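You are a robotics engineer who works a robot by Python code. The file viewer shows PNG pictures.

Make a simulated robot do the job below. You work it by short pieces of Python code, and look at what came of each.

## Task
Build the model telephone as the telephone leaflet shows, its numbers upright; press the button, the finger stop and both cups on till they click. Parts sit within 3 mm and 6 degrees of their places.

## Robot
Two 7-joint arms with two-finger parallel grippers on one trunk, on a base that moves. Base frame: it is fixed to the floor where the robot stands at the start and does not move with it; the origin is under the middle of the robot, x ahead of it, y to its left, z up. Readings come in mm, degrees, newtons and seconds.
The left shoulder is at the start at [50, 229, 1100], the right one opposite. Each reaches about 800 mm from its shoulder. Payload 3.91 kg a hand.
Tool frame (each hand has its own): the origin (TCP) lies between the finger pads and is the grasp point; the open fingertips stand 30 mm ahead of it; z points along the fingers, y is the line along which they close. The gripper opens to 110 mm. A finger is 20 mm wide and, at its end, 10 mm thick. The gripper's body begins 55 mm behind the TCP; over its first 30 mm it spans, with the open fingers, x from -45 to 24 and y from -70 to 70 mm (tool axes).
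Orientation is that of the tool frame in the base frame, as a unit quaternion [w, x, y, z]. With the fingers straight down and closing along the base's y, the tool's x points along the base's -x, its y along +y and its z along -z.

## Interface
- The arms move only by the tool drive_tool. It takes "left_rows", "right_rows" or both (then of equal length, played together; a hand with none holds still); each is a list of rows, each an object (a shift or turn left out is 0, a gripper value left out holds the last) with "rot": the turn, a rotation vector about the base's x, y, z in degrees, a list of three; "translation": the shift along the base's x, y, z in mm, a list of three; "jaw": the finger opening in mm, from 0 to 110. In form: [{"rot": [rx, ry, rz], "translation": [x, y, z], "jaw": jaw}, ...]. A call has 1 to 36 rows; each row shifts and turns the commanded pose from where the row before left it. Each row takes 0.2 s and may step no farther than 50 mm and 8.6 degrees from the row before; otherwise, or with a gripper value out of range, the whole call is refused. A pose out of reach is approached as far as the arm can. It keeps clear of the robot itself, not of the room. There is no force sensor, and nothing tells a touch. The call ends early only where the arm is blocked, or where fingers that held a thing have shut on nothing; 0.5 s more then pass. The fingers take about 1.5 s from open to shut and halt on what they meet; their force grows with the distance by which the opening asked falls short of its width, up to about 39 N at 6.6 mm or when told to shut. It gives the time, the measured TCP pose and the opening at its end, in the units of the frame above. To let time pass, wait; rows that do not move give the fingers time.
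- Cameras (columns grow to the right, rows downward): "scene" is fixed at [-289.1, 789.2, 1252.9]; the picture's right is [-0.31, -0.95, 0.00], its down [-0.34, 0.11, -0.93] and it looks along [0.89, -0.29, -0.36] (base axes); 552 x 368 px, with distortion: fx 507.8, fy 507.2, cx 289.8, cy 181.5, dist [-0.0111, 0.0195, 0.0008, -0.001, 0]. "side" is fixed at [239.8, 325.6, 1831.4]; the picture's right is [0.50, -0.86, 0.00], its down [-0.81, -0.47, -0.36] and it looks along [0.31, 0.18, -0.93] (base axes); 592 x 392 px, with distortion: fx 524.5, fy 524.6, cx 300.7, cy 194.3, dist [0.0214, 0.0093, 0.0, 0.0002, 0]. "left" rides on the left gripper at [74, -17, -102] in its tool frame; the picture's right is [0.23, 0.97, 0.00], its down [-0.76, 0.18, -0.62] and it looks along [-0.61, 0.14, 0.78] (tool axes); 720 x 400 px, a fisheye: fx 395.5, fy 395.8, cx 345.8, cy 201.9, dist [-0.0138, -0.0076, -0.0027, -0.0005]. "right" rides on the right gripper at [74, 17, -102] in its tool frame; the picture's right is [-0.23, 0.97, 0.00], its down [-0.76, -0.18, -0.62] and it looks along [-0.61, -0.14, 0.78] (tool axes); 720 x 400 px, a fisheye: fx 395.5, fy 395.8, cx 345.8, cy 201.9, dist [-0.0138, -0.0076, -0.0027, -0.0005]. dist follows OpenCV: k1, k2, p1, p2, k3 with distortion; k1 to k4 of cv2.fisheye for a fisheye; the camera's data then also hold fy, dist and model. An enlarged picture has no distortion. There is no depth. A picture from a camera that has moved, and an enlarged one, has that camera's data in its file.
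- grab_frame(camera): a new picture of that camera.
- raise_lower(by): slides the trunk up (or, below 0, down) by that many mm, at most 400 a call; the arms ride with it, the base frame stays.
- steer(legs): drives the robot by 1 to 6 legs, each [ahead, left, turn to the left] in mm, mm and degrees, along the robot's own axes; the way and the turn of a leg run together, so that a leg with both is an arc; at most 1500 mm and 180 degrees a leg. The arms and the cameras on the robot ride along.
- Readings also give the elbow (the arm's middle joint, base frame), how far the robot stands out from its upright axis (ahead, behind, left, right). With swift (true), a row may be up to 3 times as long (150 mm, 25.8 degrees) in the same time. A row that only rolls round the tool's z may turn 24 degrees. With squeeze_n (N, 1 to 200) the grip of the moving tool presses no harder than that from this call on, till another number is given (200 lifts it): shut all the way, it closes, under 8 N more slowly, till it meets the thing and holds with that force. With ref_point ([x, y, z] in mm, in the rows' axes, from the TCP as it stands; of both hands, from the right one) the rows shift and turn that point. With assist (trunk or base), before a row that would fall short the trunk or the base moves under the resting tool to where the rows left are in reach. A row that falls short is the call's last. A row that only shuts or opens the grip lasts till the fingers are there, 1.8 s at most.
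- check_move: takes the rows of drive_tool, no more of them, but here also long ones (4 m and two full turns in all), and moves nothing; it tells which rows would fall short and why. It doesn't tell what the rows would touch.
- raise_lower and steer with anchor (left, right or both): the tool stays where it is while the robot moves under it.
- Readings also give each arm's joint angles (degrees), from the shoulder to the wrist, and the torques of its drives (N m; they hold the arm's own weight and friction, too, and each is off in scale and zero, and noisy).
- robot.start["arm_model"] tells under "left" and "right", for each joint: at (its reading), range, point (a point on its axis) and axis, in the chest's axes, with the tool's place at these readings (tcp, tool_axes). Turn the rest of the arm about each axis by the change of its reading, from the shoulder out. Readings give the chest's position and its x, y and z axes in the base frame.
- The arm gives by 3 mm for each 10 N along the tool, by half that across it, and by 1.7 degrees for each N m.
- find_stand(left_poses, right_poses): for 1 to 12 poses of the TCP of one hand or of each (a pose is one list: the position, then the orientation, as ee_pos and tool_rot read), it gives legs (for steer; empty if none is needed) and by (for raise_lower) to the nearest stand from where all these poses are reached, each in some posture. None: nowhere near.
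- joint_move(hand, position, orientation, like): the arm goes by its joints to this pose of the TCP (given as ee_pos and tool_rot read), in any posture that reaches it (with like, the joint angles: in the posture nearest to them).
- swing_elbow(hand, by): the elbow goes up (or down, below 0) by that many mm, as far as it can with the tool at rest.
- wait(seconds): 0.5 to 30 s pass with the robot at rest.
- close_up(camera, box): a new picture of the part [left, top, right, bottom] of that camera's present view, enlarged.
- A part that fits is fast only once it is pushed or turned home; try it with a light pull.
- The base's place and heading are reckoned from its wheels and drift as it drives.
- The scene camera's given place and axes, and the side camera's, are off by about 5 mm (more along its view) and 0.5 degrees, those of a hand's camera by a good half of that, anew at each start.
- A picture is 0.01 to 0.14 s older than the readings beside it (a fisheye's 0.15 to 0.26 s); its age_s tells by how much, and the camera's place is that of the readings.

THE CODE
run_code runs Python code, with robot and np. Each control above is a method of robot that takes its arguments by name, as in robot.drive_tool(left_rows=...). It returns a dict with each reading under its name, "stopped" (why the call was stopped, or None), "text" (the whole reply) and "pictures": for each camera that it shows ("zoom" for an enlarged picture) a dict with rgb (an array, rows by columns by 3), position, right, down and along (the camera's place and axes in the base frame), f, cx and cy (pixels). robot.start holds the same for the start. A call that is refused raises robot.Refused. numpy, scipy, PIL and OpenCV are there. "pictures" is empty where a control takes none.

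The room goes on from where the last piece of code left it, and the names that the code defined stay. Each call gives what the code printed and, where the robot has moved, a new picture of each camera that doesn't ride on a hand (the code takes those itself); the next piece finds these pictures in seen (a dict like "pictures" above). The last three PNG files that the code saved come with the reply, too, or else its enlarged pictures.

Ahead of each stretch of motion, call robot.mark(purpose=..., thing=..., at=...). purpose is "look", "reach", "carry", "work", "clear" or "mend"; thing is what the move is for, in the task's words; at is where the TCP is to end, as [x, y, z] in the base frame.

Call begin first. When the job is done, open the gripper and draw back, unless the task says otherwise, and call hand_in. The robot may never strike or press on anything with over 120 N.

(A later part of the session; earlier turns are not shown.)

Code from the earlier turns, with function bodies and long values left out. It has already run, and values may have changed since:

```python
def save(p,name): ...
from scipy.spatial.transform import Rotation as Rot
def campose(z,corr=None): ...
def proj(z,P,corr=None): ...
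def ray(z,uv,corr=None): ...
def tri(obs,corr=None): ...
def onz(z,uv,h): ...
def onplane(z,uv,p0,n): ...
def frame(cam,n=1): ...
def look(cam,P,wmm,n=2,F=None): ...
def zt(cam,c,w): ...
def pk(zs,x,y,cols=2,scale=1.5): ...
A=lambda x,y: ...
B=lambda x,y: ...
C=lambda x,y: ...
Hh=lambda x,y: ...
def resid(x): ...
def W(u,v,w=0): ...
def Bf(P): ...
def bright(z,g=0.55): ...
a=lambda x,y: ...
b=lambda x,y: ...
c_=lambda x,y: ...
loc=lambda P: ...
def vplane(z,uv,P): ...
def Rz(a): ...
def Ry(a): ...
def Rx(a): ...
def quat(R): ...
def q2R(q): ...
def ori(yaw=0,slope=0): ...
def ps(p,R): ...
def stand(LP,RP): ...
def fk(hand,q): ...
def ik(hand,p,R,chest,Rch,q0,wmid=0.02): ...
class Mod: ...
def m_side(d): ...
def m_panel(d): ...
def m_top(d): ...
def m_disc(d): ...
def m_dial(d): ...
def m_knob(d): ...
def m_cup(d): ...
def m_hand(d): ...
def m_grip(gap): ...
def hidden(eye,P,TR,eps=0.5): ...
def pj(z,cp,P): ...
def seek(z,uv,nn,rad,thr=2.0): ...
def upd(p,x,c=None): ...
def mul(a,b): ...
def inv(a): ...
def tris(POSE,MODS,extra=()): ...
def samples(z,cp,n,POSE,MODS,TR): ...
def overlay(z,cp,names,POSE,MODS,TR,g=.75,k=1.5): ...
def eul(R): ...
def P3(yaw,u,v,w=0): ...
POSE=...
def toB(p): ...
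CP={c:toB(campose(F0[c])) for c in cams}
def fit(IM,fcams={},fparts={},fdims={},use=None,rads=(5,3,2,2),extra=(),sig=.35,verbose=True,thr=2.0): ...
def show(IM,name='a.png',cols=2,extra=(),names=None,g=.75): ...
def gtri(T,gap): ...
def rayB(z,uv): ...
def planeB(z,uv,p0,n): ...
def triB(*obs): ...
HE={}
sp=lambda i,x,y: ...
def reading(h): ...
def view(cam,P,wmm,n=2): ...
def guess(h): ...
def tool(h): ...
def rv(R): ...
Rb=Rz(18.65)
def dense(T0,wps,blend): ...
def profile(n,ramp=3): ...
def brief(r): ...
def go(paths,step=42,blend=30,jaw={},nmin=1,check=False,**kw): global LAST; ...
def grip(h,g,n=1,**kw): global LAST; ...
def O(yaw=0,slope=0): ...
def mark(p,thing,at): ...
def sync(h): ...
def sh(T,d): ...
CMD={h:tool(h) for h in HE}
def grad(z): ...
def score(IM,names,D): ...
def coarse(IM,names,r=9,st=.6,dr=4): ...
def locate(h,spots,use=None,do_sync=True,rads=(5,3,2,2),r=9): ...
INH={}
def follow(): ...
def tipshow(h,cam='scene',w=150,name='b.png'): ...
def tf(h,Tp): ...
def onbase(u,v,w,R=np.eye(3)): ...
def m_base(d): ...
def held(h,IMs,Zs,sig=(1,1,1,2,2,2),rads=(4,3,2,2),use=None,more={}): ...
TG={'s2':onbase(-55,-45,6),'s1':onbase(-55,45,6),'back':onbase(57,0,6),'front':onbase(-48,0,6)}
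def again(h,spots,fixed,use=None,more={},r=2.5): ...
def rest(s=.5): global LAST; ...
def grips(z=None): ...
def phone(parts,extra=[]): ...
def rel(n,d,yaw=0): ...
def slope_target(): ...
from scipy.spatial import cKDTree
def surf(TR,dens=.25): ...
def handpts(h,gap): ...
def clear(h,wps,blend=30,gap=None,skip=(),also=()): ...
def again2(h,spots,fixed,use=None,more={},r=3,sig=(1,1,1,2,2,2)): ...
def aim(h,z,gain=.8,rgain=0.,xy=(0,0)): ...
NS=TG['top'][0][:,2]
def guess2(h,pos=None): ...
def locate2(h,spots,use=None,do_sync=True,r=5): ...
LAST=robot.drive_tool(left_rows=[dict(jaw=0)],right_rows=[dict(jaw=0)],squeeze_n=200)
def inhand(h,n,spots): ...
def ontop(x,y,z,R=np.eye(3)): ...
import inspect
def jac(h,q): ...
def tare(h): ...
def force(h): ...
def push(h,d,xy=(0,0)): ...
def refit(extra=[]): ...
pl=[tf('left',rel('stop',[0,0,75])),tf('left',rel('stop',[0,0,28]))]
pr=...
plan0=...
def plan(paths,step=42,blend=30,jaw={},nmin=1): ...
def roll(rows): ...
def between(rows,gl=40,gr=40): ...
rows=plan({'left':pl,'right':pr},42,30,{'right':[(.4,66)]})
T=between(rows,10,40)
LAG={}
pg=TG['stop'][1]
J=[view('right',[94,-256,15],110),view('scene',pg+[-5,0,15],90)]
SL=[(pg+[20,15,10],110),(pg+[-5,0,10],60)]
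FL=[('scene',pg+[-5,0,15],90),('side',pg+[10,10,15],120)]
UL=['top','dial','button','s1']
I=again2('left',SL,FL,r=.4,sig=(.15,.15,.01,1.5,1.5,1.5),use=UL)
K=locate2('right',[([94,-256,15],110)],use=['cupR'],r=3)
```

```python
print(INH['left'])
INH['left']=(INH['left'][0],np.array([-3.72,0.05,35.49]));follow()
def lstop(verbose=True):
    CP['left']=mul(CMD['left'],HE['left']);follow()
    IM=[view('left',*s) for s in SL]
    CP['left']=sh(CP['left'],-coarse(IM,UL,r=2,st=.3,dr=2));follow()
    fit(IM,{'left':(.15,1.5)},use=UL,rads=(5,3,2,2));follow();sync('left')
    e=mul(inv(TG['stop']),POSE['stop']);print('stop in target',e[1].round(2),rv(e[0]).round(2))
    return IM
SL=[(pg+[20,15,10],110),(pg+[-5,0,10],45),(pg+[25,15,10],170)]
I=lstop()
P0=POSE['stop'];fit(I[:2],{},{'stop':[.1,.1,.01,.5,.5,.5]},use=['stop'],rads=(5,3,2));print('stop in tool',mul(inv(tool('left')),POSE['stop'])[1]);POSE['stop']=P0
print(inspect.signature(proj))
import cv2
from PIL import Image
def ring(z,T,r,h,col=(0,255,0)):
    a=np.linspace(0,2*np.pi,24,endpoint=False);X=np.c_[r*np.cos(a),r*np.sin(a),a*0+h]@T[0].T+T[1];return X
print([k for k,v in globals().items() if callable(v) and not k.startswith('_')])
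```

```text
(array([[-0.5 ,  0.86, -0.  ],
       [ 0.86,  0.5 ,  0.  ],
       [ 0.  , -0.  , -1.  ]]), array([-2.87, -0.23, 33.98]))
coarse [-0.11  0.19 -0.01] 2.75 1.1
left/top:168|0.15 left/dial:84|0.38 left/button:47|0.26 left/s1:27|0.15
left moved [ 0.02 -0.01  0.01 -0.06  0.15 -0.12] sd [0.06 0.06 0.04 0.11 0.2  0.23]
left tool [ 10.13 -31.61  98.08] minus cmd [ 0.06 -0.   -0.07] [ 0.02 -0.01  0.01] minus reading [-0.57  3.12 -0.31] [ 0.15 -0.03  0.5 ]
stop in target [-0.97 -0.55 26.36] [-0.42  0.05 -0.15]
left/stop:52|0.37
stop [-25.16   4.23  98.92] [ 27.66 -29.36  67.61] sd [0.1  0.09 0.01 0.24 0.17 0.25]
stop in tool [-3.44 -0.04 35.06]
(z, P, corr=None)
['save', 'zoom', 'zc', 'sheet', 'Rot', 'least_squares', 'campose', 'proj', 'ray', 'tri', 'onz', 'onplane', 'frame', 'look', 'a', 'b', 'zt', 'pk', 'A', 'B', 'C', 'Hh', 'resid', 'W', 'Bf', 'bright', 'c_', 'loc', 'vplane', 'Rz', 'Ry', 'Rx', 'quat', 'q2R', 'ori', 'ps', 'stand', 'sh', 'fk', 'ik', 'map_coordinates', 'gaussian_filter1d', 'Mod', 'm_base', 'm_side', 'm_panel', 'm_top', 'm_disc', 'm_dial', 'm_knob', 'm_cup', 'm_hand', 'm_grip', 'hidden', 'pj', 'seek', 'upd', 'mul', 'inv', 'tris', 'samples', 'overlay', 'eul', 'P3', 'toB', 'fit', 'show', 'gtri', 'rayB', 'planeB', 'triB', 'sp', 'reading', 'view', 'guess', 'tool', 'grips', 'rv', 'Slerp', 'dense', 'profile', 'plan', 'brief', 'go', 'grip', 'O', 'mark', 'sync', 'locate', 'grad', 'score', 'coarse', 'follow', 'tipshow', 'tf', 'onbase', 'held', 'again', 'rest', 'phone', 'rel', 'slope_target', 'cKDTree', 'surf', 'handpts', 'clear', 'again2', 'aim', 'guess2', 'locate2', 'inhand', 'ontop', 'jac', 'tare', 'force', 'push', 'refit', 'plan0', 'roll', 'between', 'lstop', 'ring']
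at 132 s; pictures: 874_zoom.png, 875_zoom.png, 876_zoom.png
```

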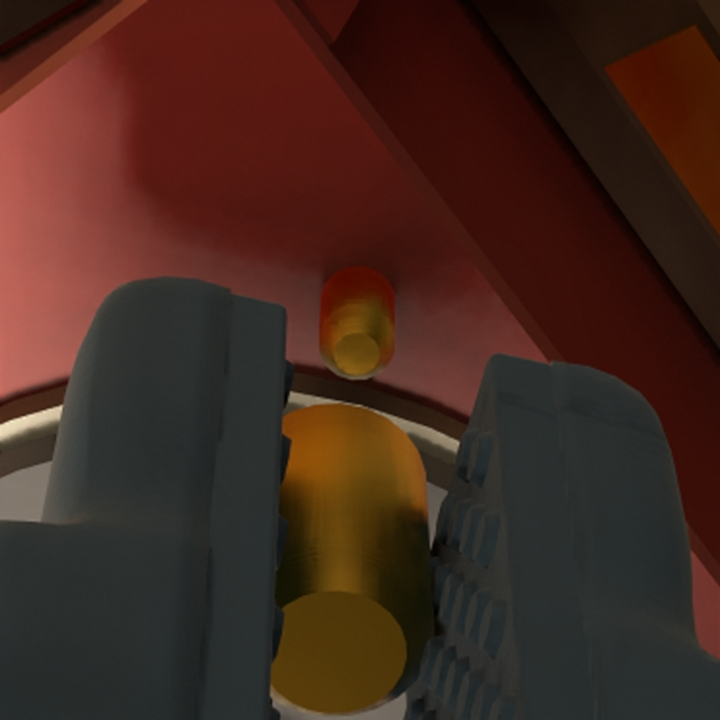

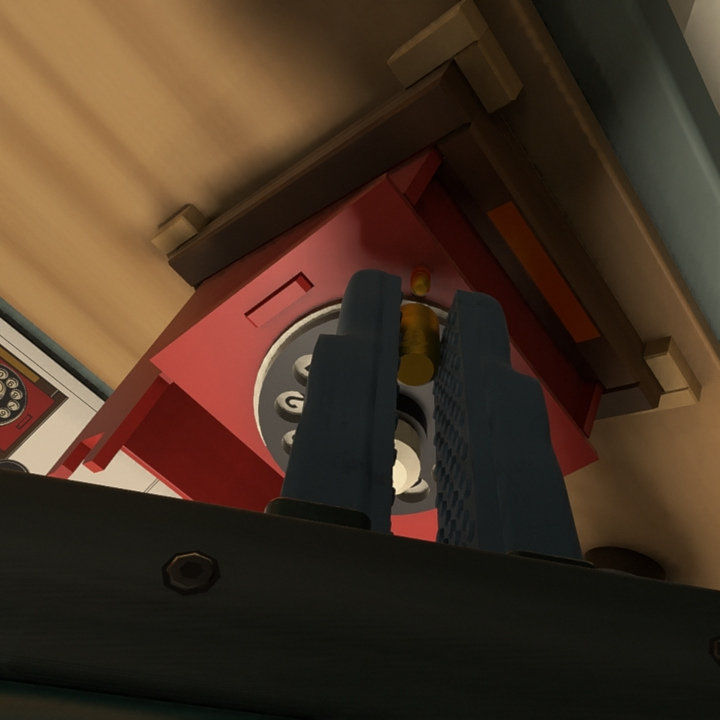

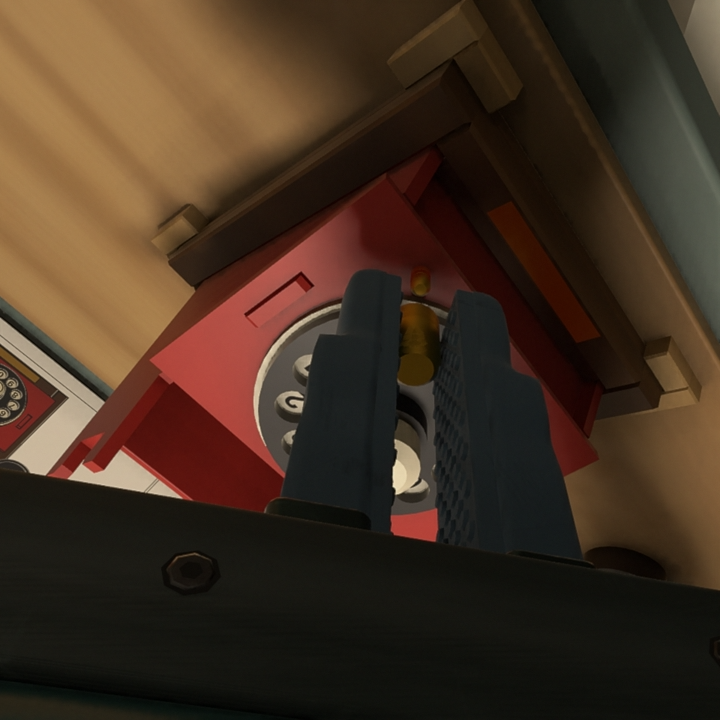

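```python
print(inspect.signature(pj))
for uv in [(176,1430-886),(300,1440-886)]:
    print(planeB(K[0],np.array(uv)*K[0]['rgb'].shape[0]/886,np.array([0,0,8.]),np.array([0,0,1.])))
INH['left']=(INH['left'][0],np.array([-3.62,0.02,35.35]));follow()
p=aim('left',11,.9);c=POSE['cupR'][1]
mark('carry','finger stop',p[1])
go({'left':[p],'right':[(O(-70,0),np.array([c[0],c[1]+.3,40.7]))]},step=20)
rest();tare('left');I=lstop()
K=locate2('right',[([94,-256,15],110)],use=['cupR'],r=3)
Z=view('scene',pg+[-5,0,10],70)
show([I[0],I[1],K[0],Z],'a.png',2)
```

```text
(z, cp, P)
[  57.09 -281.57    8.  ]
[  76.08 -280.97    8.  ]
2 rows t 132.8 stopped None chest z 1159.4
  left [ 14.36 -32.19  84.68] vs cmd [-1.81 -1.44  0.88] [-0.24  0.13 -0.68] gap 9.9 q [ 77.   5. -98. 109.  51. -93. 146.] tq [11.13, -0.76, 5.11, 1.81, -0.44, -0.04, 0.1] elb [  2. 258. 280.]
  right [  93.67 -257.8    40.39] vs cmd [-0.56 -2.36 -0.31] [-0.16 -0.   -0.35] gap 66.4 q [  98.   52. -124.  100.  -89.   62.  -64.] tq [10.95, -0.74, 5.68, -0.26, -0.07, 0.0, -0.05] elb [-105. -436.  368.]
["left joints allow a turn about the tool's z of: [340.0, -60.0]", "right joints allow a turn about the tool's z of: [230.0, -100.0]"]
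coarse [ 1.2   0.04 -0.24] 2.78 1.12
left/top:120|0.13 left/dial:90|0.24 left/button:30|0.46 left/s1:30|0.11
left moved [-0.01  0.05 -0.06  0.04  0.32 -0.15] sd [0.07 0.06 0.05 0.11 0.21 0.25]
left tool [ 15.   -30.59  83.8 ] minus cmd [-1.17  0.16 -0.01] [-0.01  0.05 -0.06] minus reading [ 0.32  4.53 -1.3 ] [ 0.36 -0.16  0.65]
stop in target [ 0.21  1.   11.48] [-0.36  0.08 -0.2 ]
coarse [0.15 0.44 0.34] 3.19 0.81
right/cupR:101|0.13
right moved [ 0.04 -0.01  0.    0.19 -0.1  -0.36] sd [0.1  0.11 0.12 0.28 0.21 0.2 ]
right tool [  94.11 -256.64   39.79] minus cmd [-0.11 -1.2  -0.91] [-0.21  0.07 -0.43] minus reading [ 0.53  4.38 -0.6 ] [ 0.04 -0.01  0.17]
at 133 s; pictures: scene, side, a.png
```

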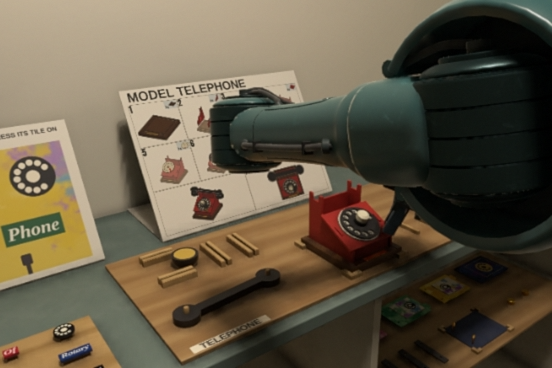

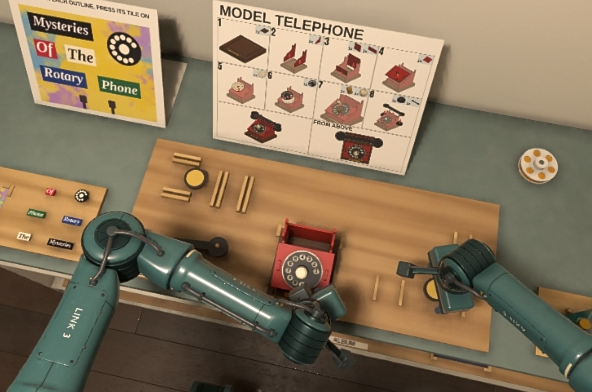

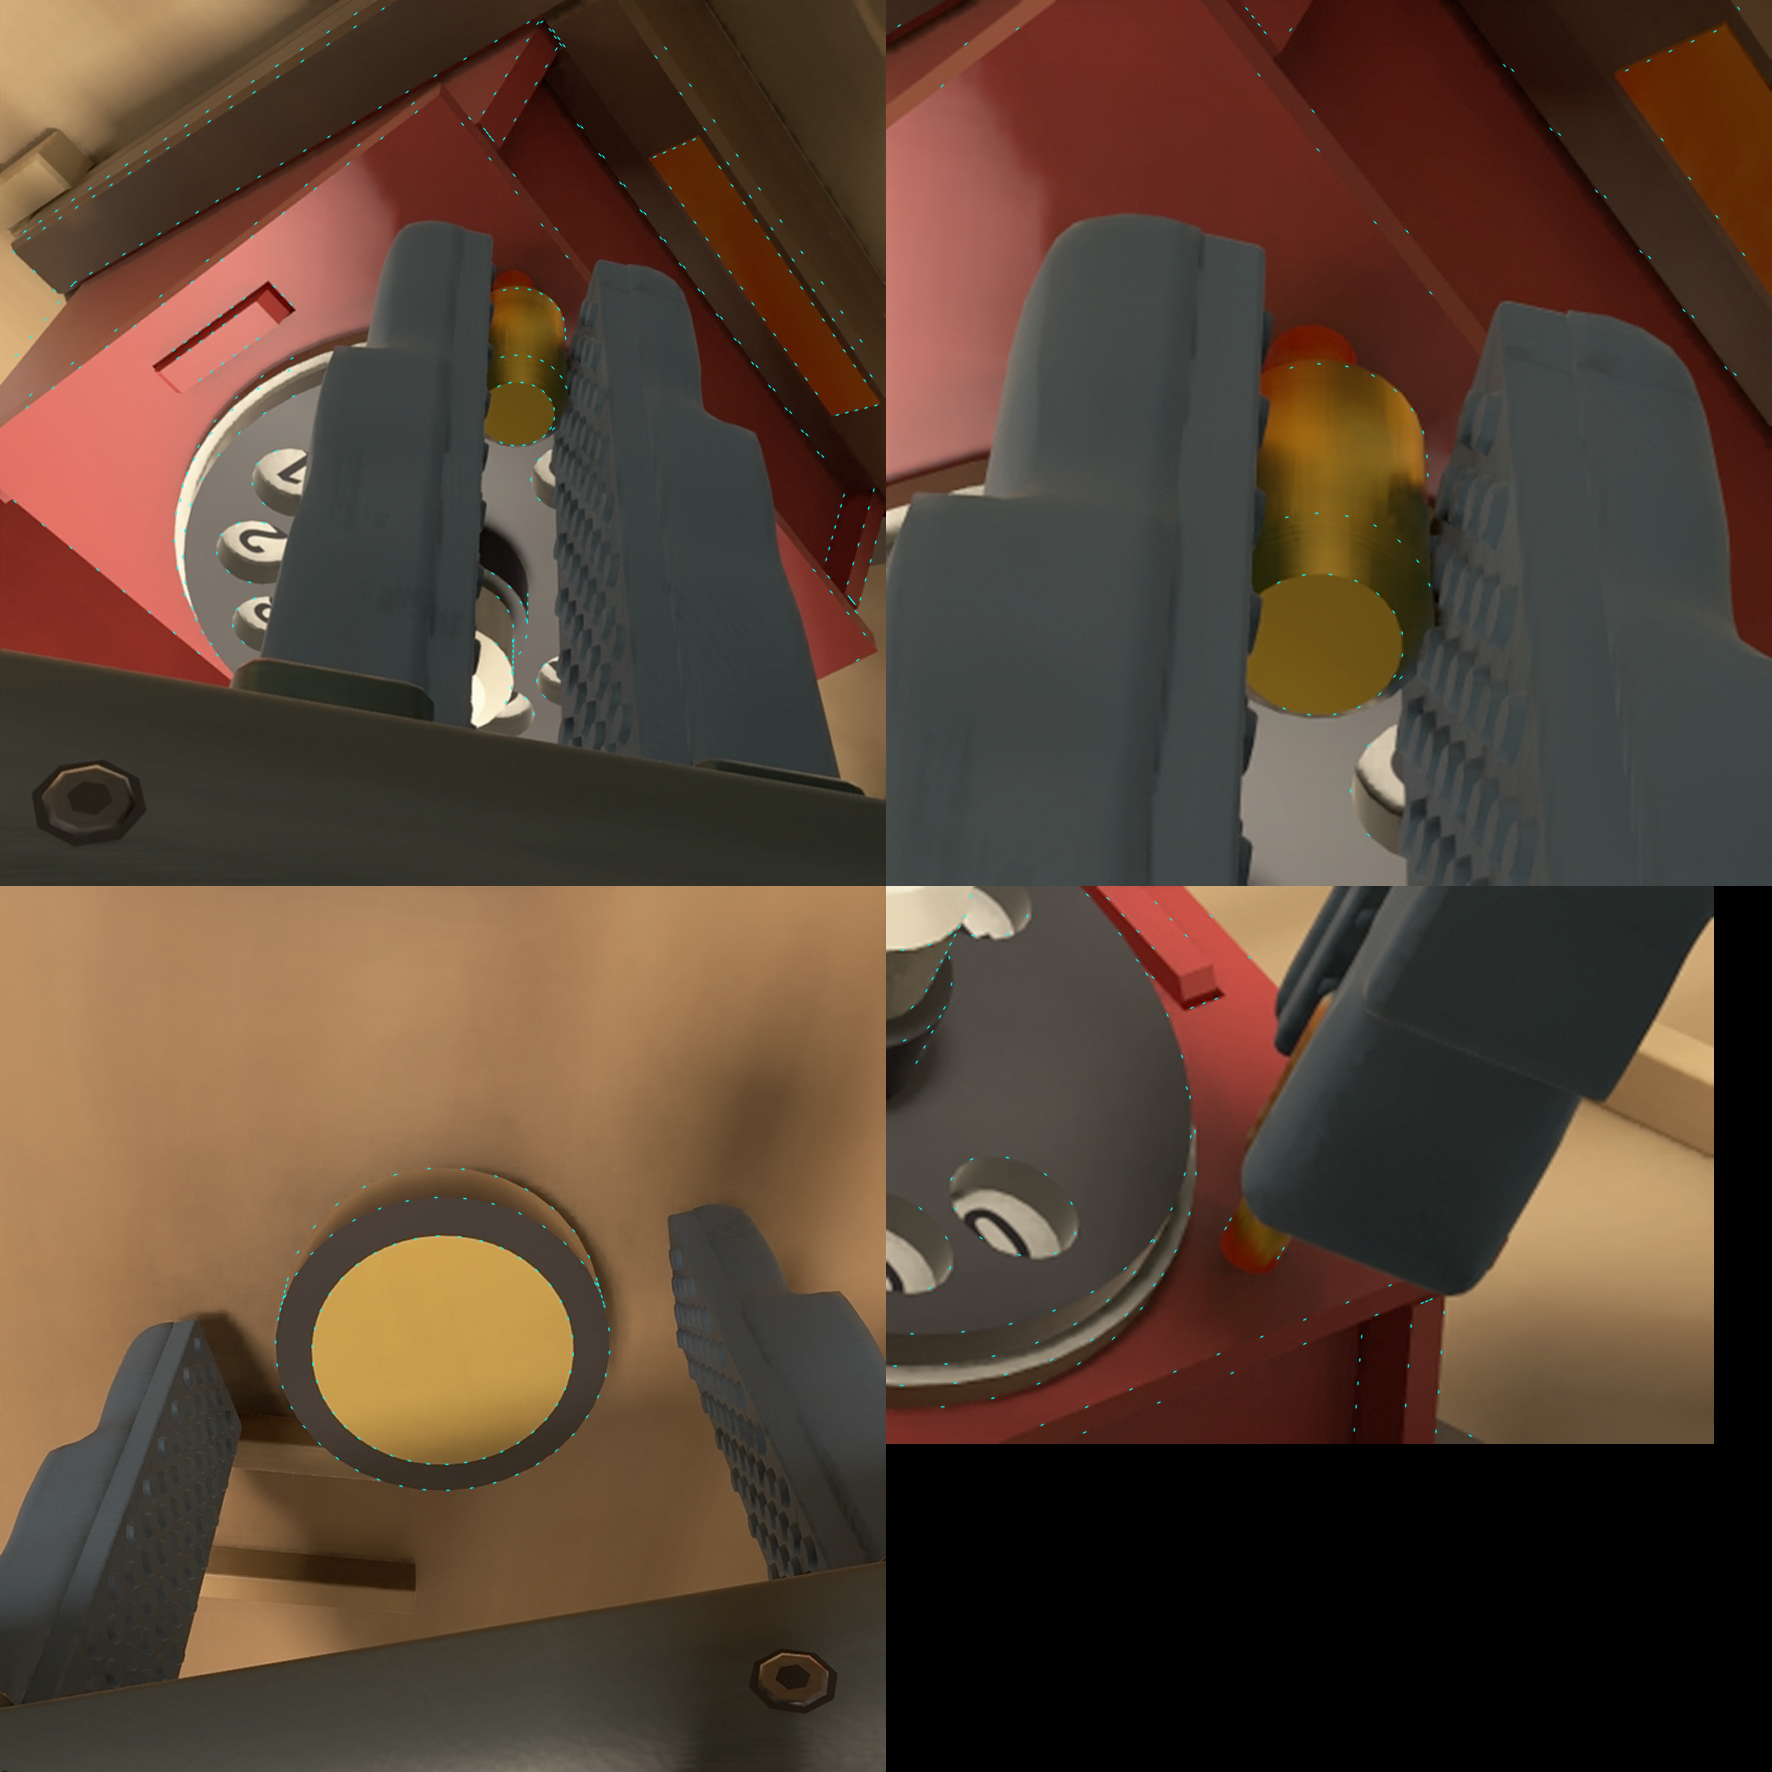

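```python
ps=[aim('left',9.2,.85),aim('left',5,.85)]
mark('work','finger stop',ps[-1][1])
go({'left':ps,'right':[CMD['right']]},step=3.5,blend=1,jaw={'right':[(0,0)]})
rest();force('left');I=lstop()
Z=view('scene',pg+[-5,0,10],70)
K=inhand('right','cupR',[([94,-256,15],90)])
show([I[0],I[1],K[0],Z],'a.png',2);print(LAST['right_finger_gap'])
```

```text
2 rows t 134.5 stopped None chest z 1159.4
  left [ 19.63 -29.41  78.6 ] vs cmd [1.08 1.21 0.3 ] [-0.23  0.07 -0.62] gap 9.9 q [ 77.   5. -98. 108.  50. -92. 145.] tq [11.5, -1.11, 5.34, 1.59, -0.43, -0.14, 0.05] elb [ -0. 261. 277.]
  right [  92.68 -258.37   40.69] vs cmd [-1.43 -1.73  0.9 ] [-0.04 -0.15 -0.17] gap 44.0 q [  98.   52. -124.  100.  -90.   62.  -64.] tq [10.4, -1.33, 5.82, -0.56, 0.04, 0.08, -0.04] elb [-108. -437.  366.]
["left joints allow a turn about the tool's z of: [340.0, -70.0]", "right joints allow a turn about the tool's z of: [230.0, -100.0]"]
left force by tool (tool axes) [ 0.6  0.4 -0. ] M [ 0.09 -0.14 -0.01] dtq [-0.22 -0.17 -0.06  0.15 -0.04 -0.02  0.01]
coarse [-0.58 -0.41 -0.16] 2.8 1.17
left/top:120|0.11 left/dial:72|0.31 left/button:27|0.49 left/s1:27|0.14
left moved [ 0.02  0.03  0.03 -0.03 -0.14  0.24] sd [0.07 0.07 0.05 0.12 0.21 0.25]
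left tool [ 19.03 -30.28  78.67] minus cmd [0.48 0.34 0.37] [0.02 0.03 0.03] minus reading [-0.25  3.76 -1.33] [ 0.38 -0.13  0.68]
stop in target [ 0.29 -0.48  5.13] [-0.33  0.04 -0.18]
coarse [-1.07 -1.17 -0.05] 3.16 0.71
right/cupR:88|0.14
right moved [ 0.03 -0.03 -0.   -0.1  -0.17 -0.2 ] sd [0.09 0.09 0.1  0.23 0.18 0.18]
right tool [  94.47 -256.43   40.05] minus cmd [0.36 0.21 0.26] [-0.01 -0.18 -0.  ] minus reading [ 2.19  6.26 -1.24] [ 0.03 -0.03  0.17]
cupR in tool [ 0.9  -0.02 40.05] [-0.  0. -1.]
44.0
at 135 s; pictures: scene, side, a.png
```

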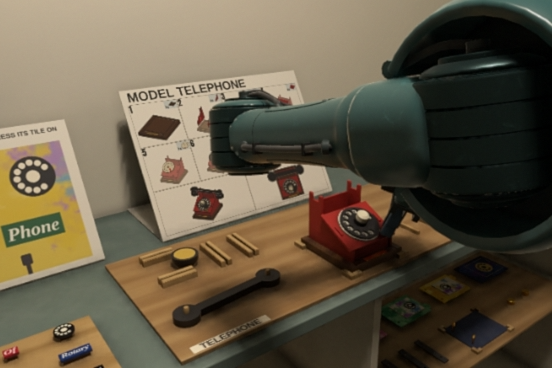

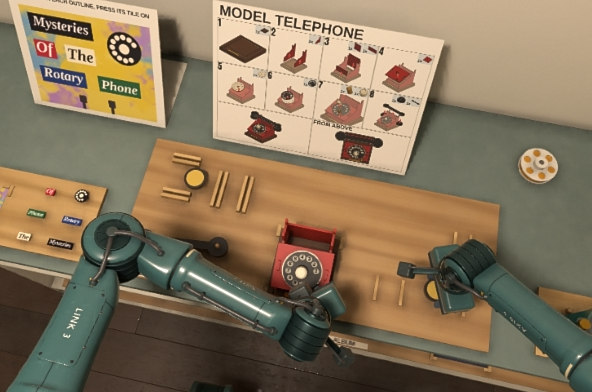

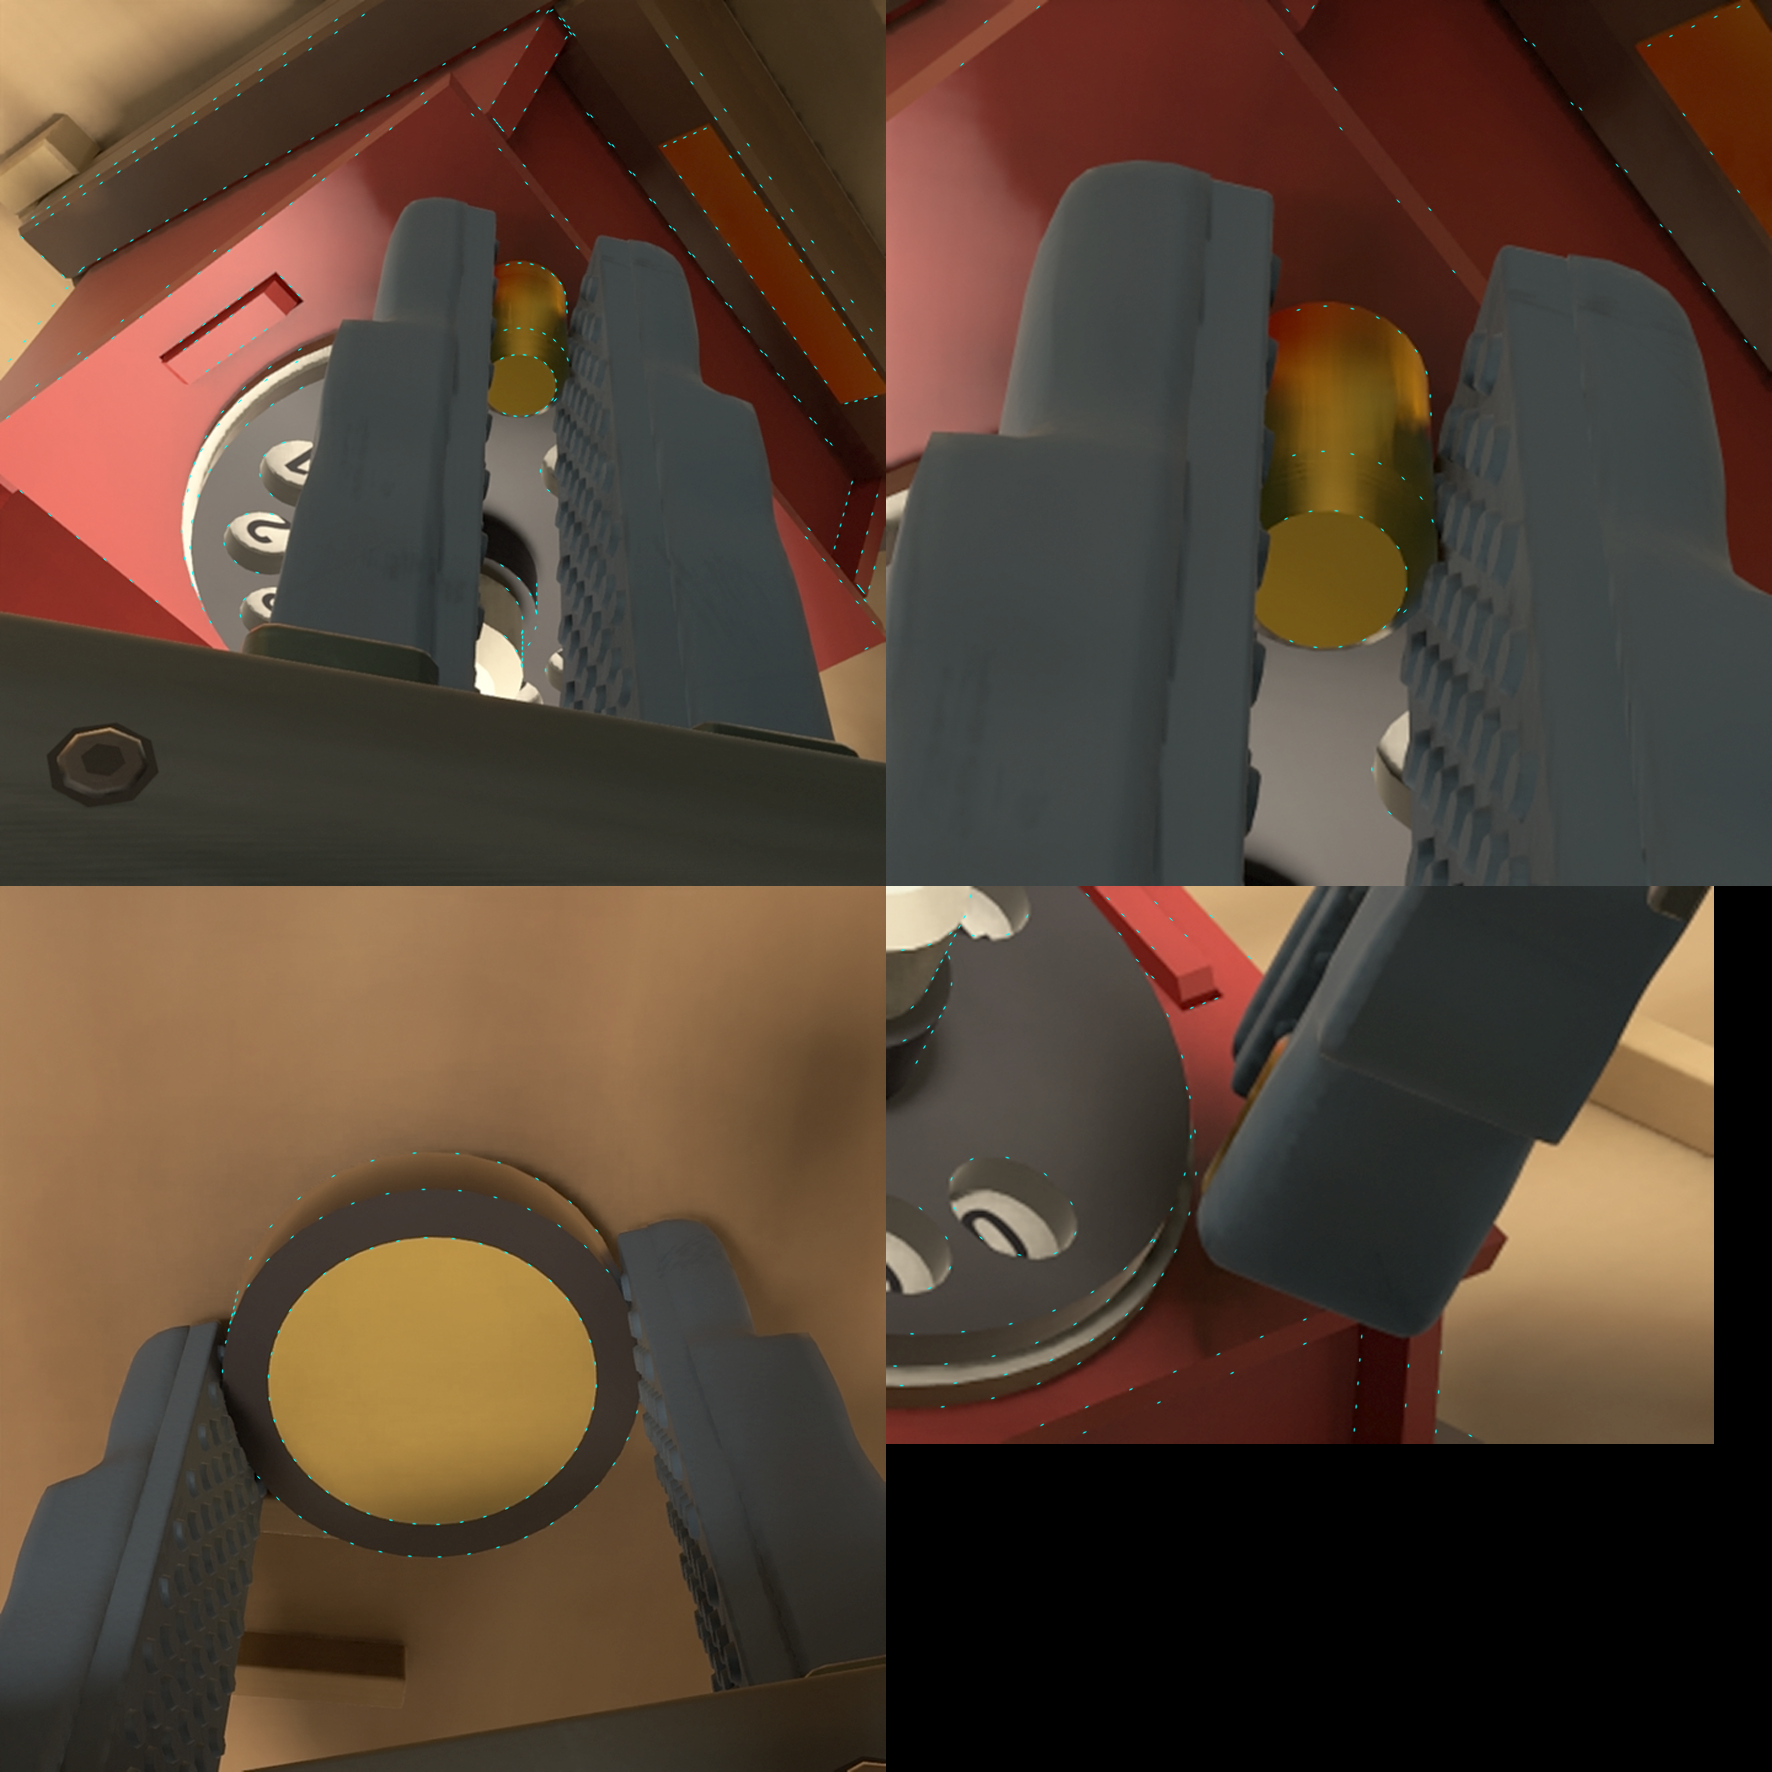

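```python
tare('left')
Tseat=aim('left',0,.5)
p=aim('left',-6.2,.5)
mark('work','finger stop',Tseat[1])
go({'left':[p]},step=5);force('left')
rest();force('left');Zs=refit()
CMD['left']=Tseat;I=lstop();print('deflection',(p[0].T@(p[1]-CMD['left'][1])).round(2));Pcmd=p
P0=POSE['stop'];fit(I[:2],{},{'stop':[.1,.1,.01,.5,.5,.5]},use=['stop'],rads=(5,3,2));print('stop in tool',mul(inv(tool('left')),POSE['stop'])[1]);POSE['stop']=P0
Z=view('scene',pg+[-5,0,10],70)
show([I[0],I[1],Zs[0],Z],'a.png',2)
```

```text
4 rows t 136.1 stopped None chest z 1160.0
  left [ 22.03 -31.4   72.37] vs cmd [-1.62 -0.94  4.05] [-0.22 -0.3  -0.48] gap 9.9 q [ 76.   5. -98. 108.  49. -92. 145.] tq [9.07, 1.15, 2.77, -0.49, -0.37, 0.14, 0.05] elb [ -3. 260. 275.]
  right [  93.87 -256.33   40.35] vs cmd [-0.6  0.1  0.3] [-0.03  0.03 -0.17] gap 44.0 q [  98.   52. -124.  100.  -90.   62.  -64.] tq [10.11, -1.07, 5.6, -0.25, 0.05, 0.04, -0.08] elb [-108. -437.  366.]
["left joints allow a turn about the tool's z of: [340.0, -70.0]"]
left force by tool (tool axes) [-0.2  0.3 12.1] M [ 0.15  0.31 -0.  ] dtq [-2.54  2.21 -2.56 -2.15  0.08  0.27 -0.01]
left force by tool (tool axes) [ 0.3  0.1 11.5] M [-0.04  0.18 -0.01] dtq [-2.14  1.93 -2.78 -2.13  0.19  0.17  0.02]
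base [87.3   0.71  0.  ] [ 0.    0.   -0.07] moved [ 0.05 -0.    0.  ] [0.   0.   0.01]
s1 [32.74 45.47  5.95] [0.23 0.02 0.12] moved [ 0.37  0.03 -0.06] [ 0.38 -0.03  0.07]
s2 [ 32.86 -44.7    5.83] [-0.46 -0.03 -0.44] moved [ 0.37 -0.08 -0.08] [-0.   -0.    0.06]
top [71.51  0.29 53.84] [  0.21 -25.5    0.04] moved [ 0.45 -0.17 -0.12] [ 0.17 -0.4   0.12]
coarse [-0.47 -0.03  0.27] 2.71 1.23
left/top:115|0.21 left/dial:69|0.25 left/button:18|0.89 left/s1:27|0.08
left moved [-0.03 -0.25 -0.08 -0.65  0.15 -0.66] sd [0.07 0.07 0.06 0.12 0.2  0.25]
left tool [ 21.24 -30.45  73.34] minus cmd [ 0.23  0.01 -0.59] [-0.03 -0.25 -0.08] minus reading [-1.13  4.73 -0.36] [0.28 0.09 0.52]
stop in target [ 0.36 -0.04  0.01] [-0.14  0.29 -0.28]
deflection [ 0.   -0.02  5.57]
left/stop:54|0.37
stop [-25.28   4.26  98.79] [ 38.68 -28.47  43.07] sd [0.1  0.09 0.01 0.24 0.17 0.25]
stop in tool [-3.22 -0.15 34.83]
at 137 s; pictures: scene, side, a.png
```

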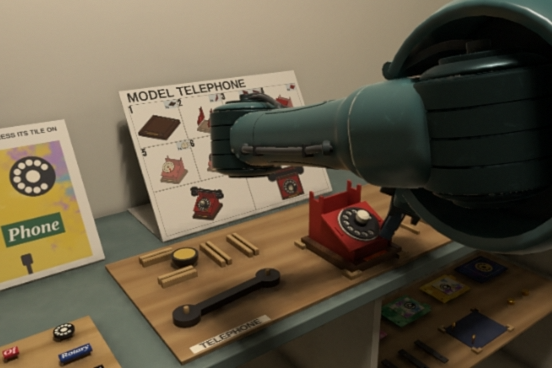

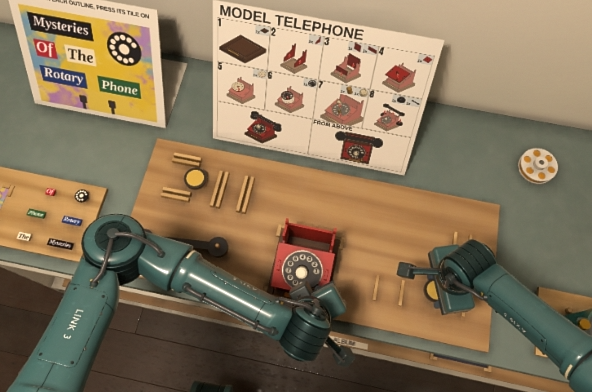

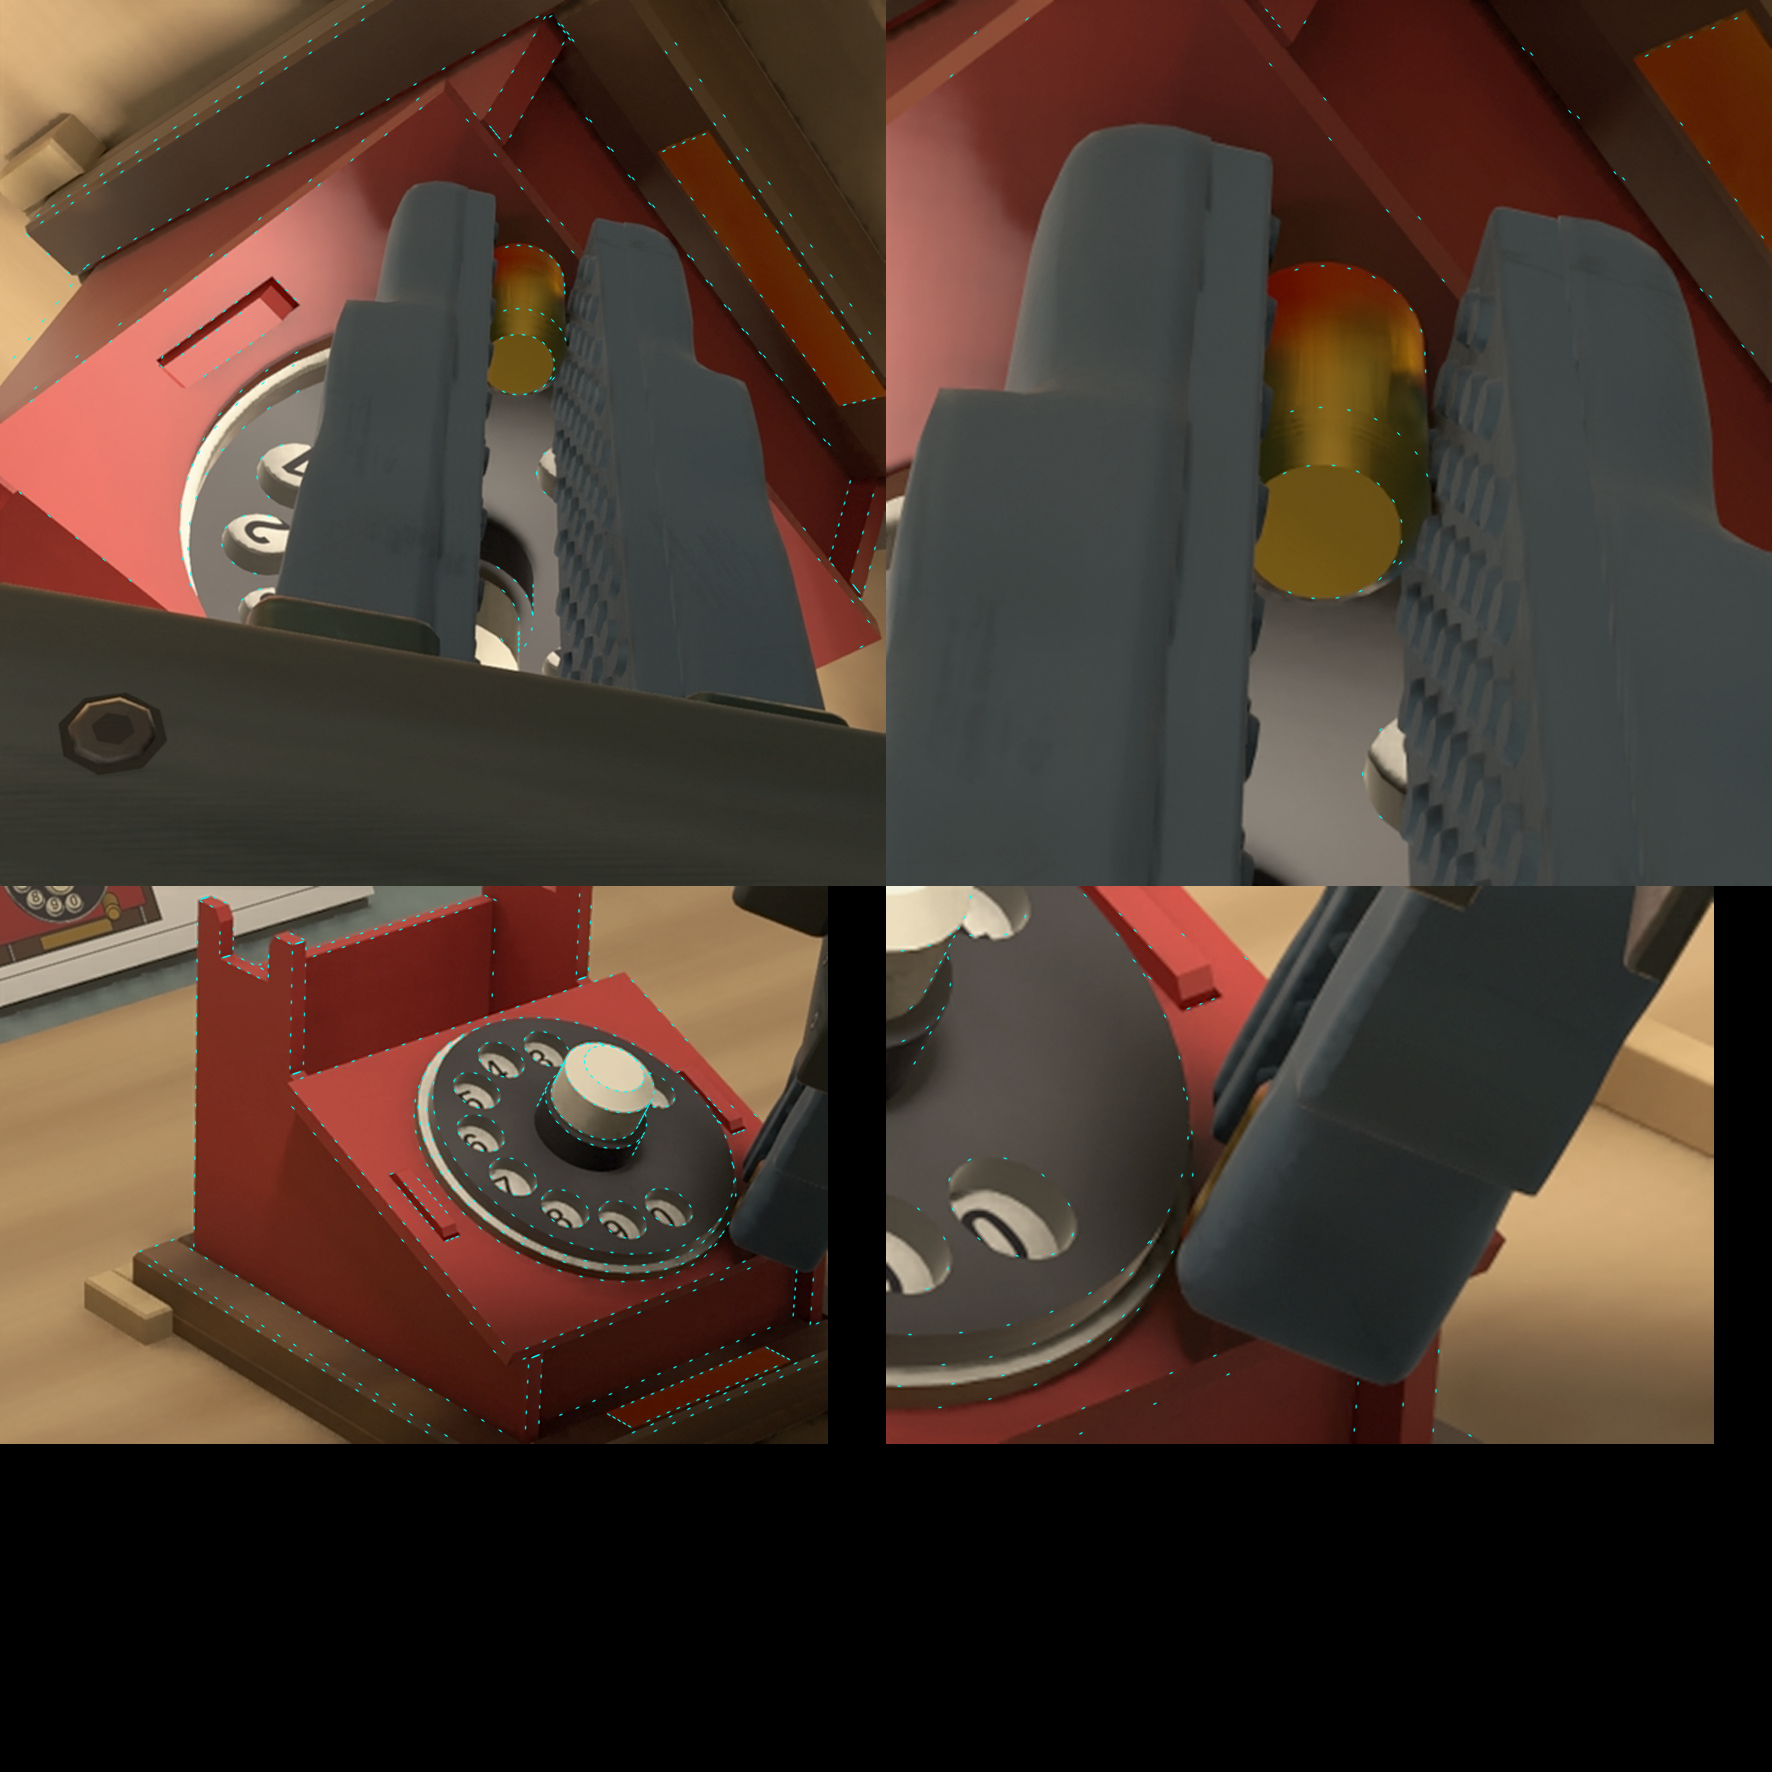

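```python
Tseat=CMD['left']
p=push('left',-7.7)
mark('work','finger stop',Tseat[1]+NS*2)
go({'left':[p]});force('left')
rest();force('left');Zs=refit()
CMD['left']=(Tseat[0],Tseat[1]+NS*2);UL=['top','dial','button'];I=lstop();print('tool rose',(Tseat[0].T@(CMD['left'][1]-Tseat[1])).round(2))
Z=view('scene',pg+[-5,0,10],70)
show([I[0],I[1],Zs[0],Z],'a.png',2)
```

```text
1 rows t 137.2 stopped None chest z 1159.8
  left [ 19.76 -28.58  74.44] vs cmd [ 1.86  1.88 -5.84] [-0.02  0.34 -0.42] gap 9.9 q [ 76.   5. -98. 108.  50. -92. 145.] tq [11.23, -0.99, 5.61, 1.9, -0.44, -0.02, 0.08] elb [ -5. 263. 276.]
  right [  94.63 -256.27   40.15] vs cmd [0.16 0.16 0.1 ] [ 0.14  0.19 -0.17] gap 44.0 q [  98.   52. -124.  100.  -90.   62.  -64.] tq [10.51, -0.65, 5.9, -0.31, -0.06, -0.04, -0.02] elb [-108. -437.  366.]
["left joints allow a turn about the tool's z of: [340.0, -70.0]"]
left force by tool (tool axes) [-0.2  0.7 -0.3] M [ 0.18  0.15 -0.03] dtq [-0.38  0.07  0.28  0.24  0.01  0.11  0.02]
left force by tool (tool axes) [ 0.4 -0.1 -0.1] M [ 0.   -0.09 -0.02] dtq [-0.19 -0.16  0.11  0.06 -0.03  0.    0.01]
base [87.38  0.7   0.  ] [ 0.    0.   -0.04] moved [ 0.08 -0.01  0.  ] [0.   0.   0.02]
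s1 [32.49 45.5   6.06] [-0.82  0.07 -0.07] moved [-0.26  0.03  0.11] [-1.05  0.04 -0.19]
s2 [ 32.36 -44.42   6.09] [-0.48  0.1  -0.48] moved [-0.5   0.28  0.26] [-0.02  0.13 -0.04]
top [70.99  1.02 54.42] [ -0.44 -25.28  -0.04] moved [-0.52  0.73  0.58] [-0.59  0.22 -0.36]
coarse [-0.29 -0.74  0.86] 2.84 1.2
left/top:136|0.19 left/dial:71|0.31 left/button:18|0.56
left moved [-0.02  0.11  0.03  0.32  0.13 -0.05] sd [0.07 0.08 0.06 0.13 0.23 0.27]
left tool [ 20.83 -29.57  74.07] minus cmd [ 0.44  0.88 -1.08] [-0.02  0.11  0.03] minus reading [ 0.11  3.91 -0.93] [ 0.24 -0.3   0.5 ]
stop in target [ 0.41 -0.16 -0.38] [-0.36 -0.36 -0.18]
tool rose [-0.53  0.71 -0.83]
at 138 s; pictures: scene, side, a.png
```

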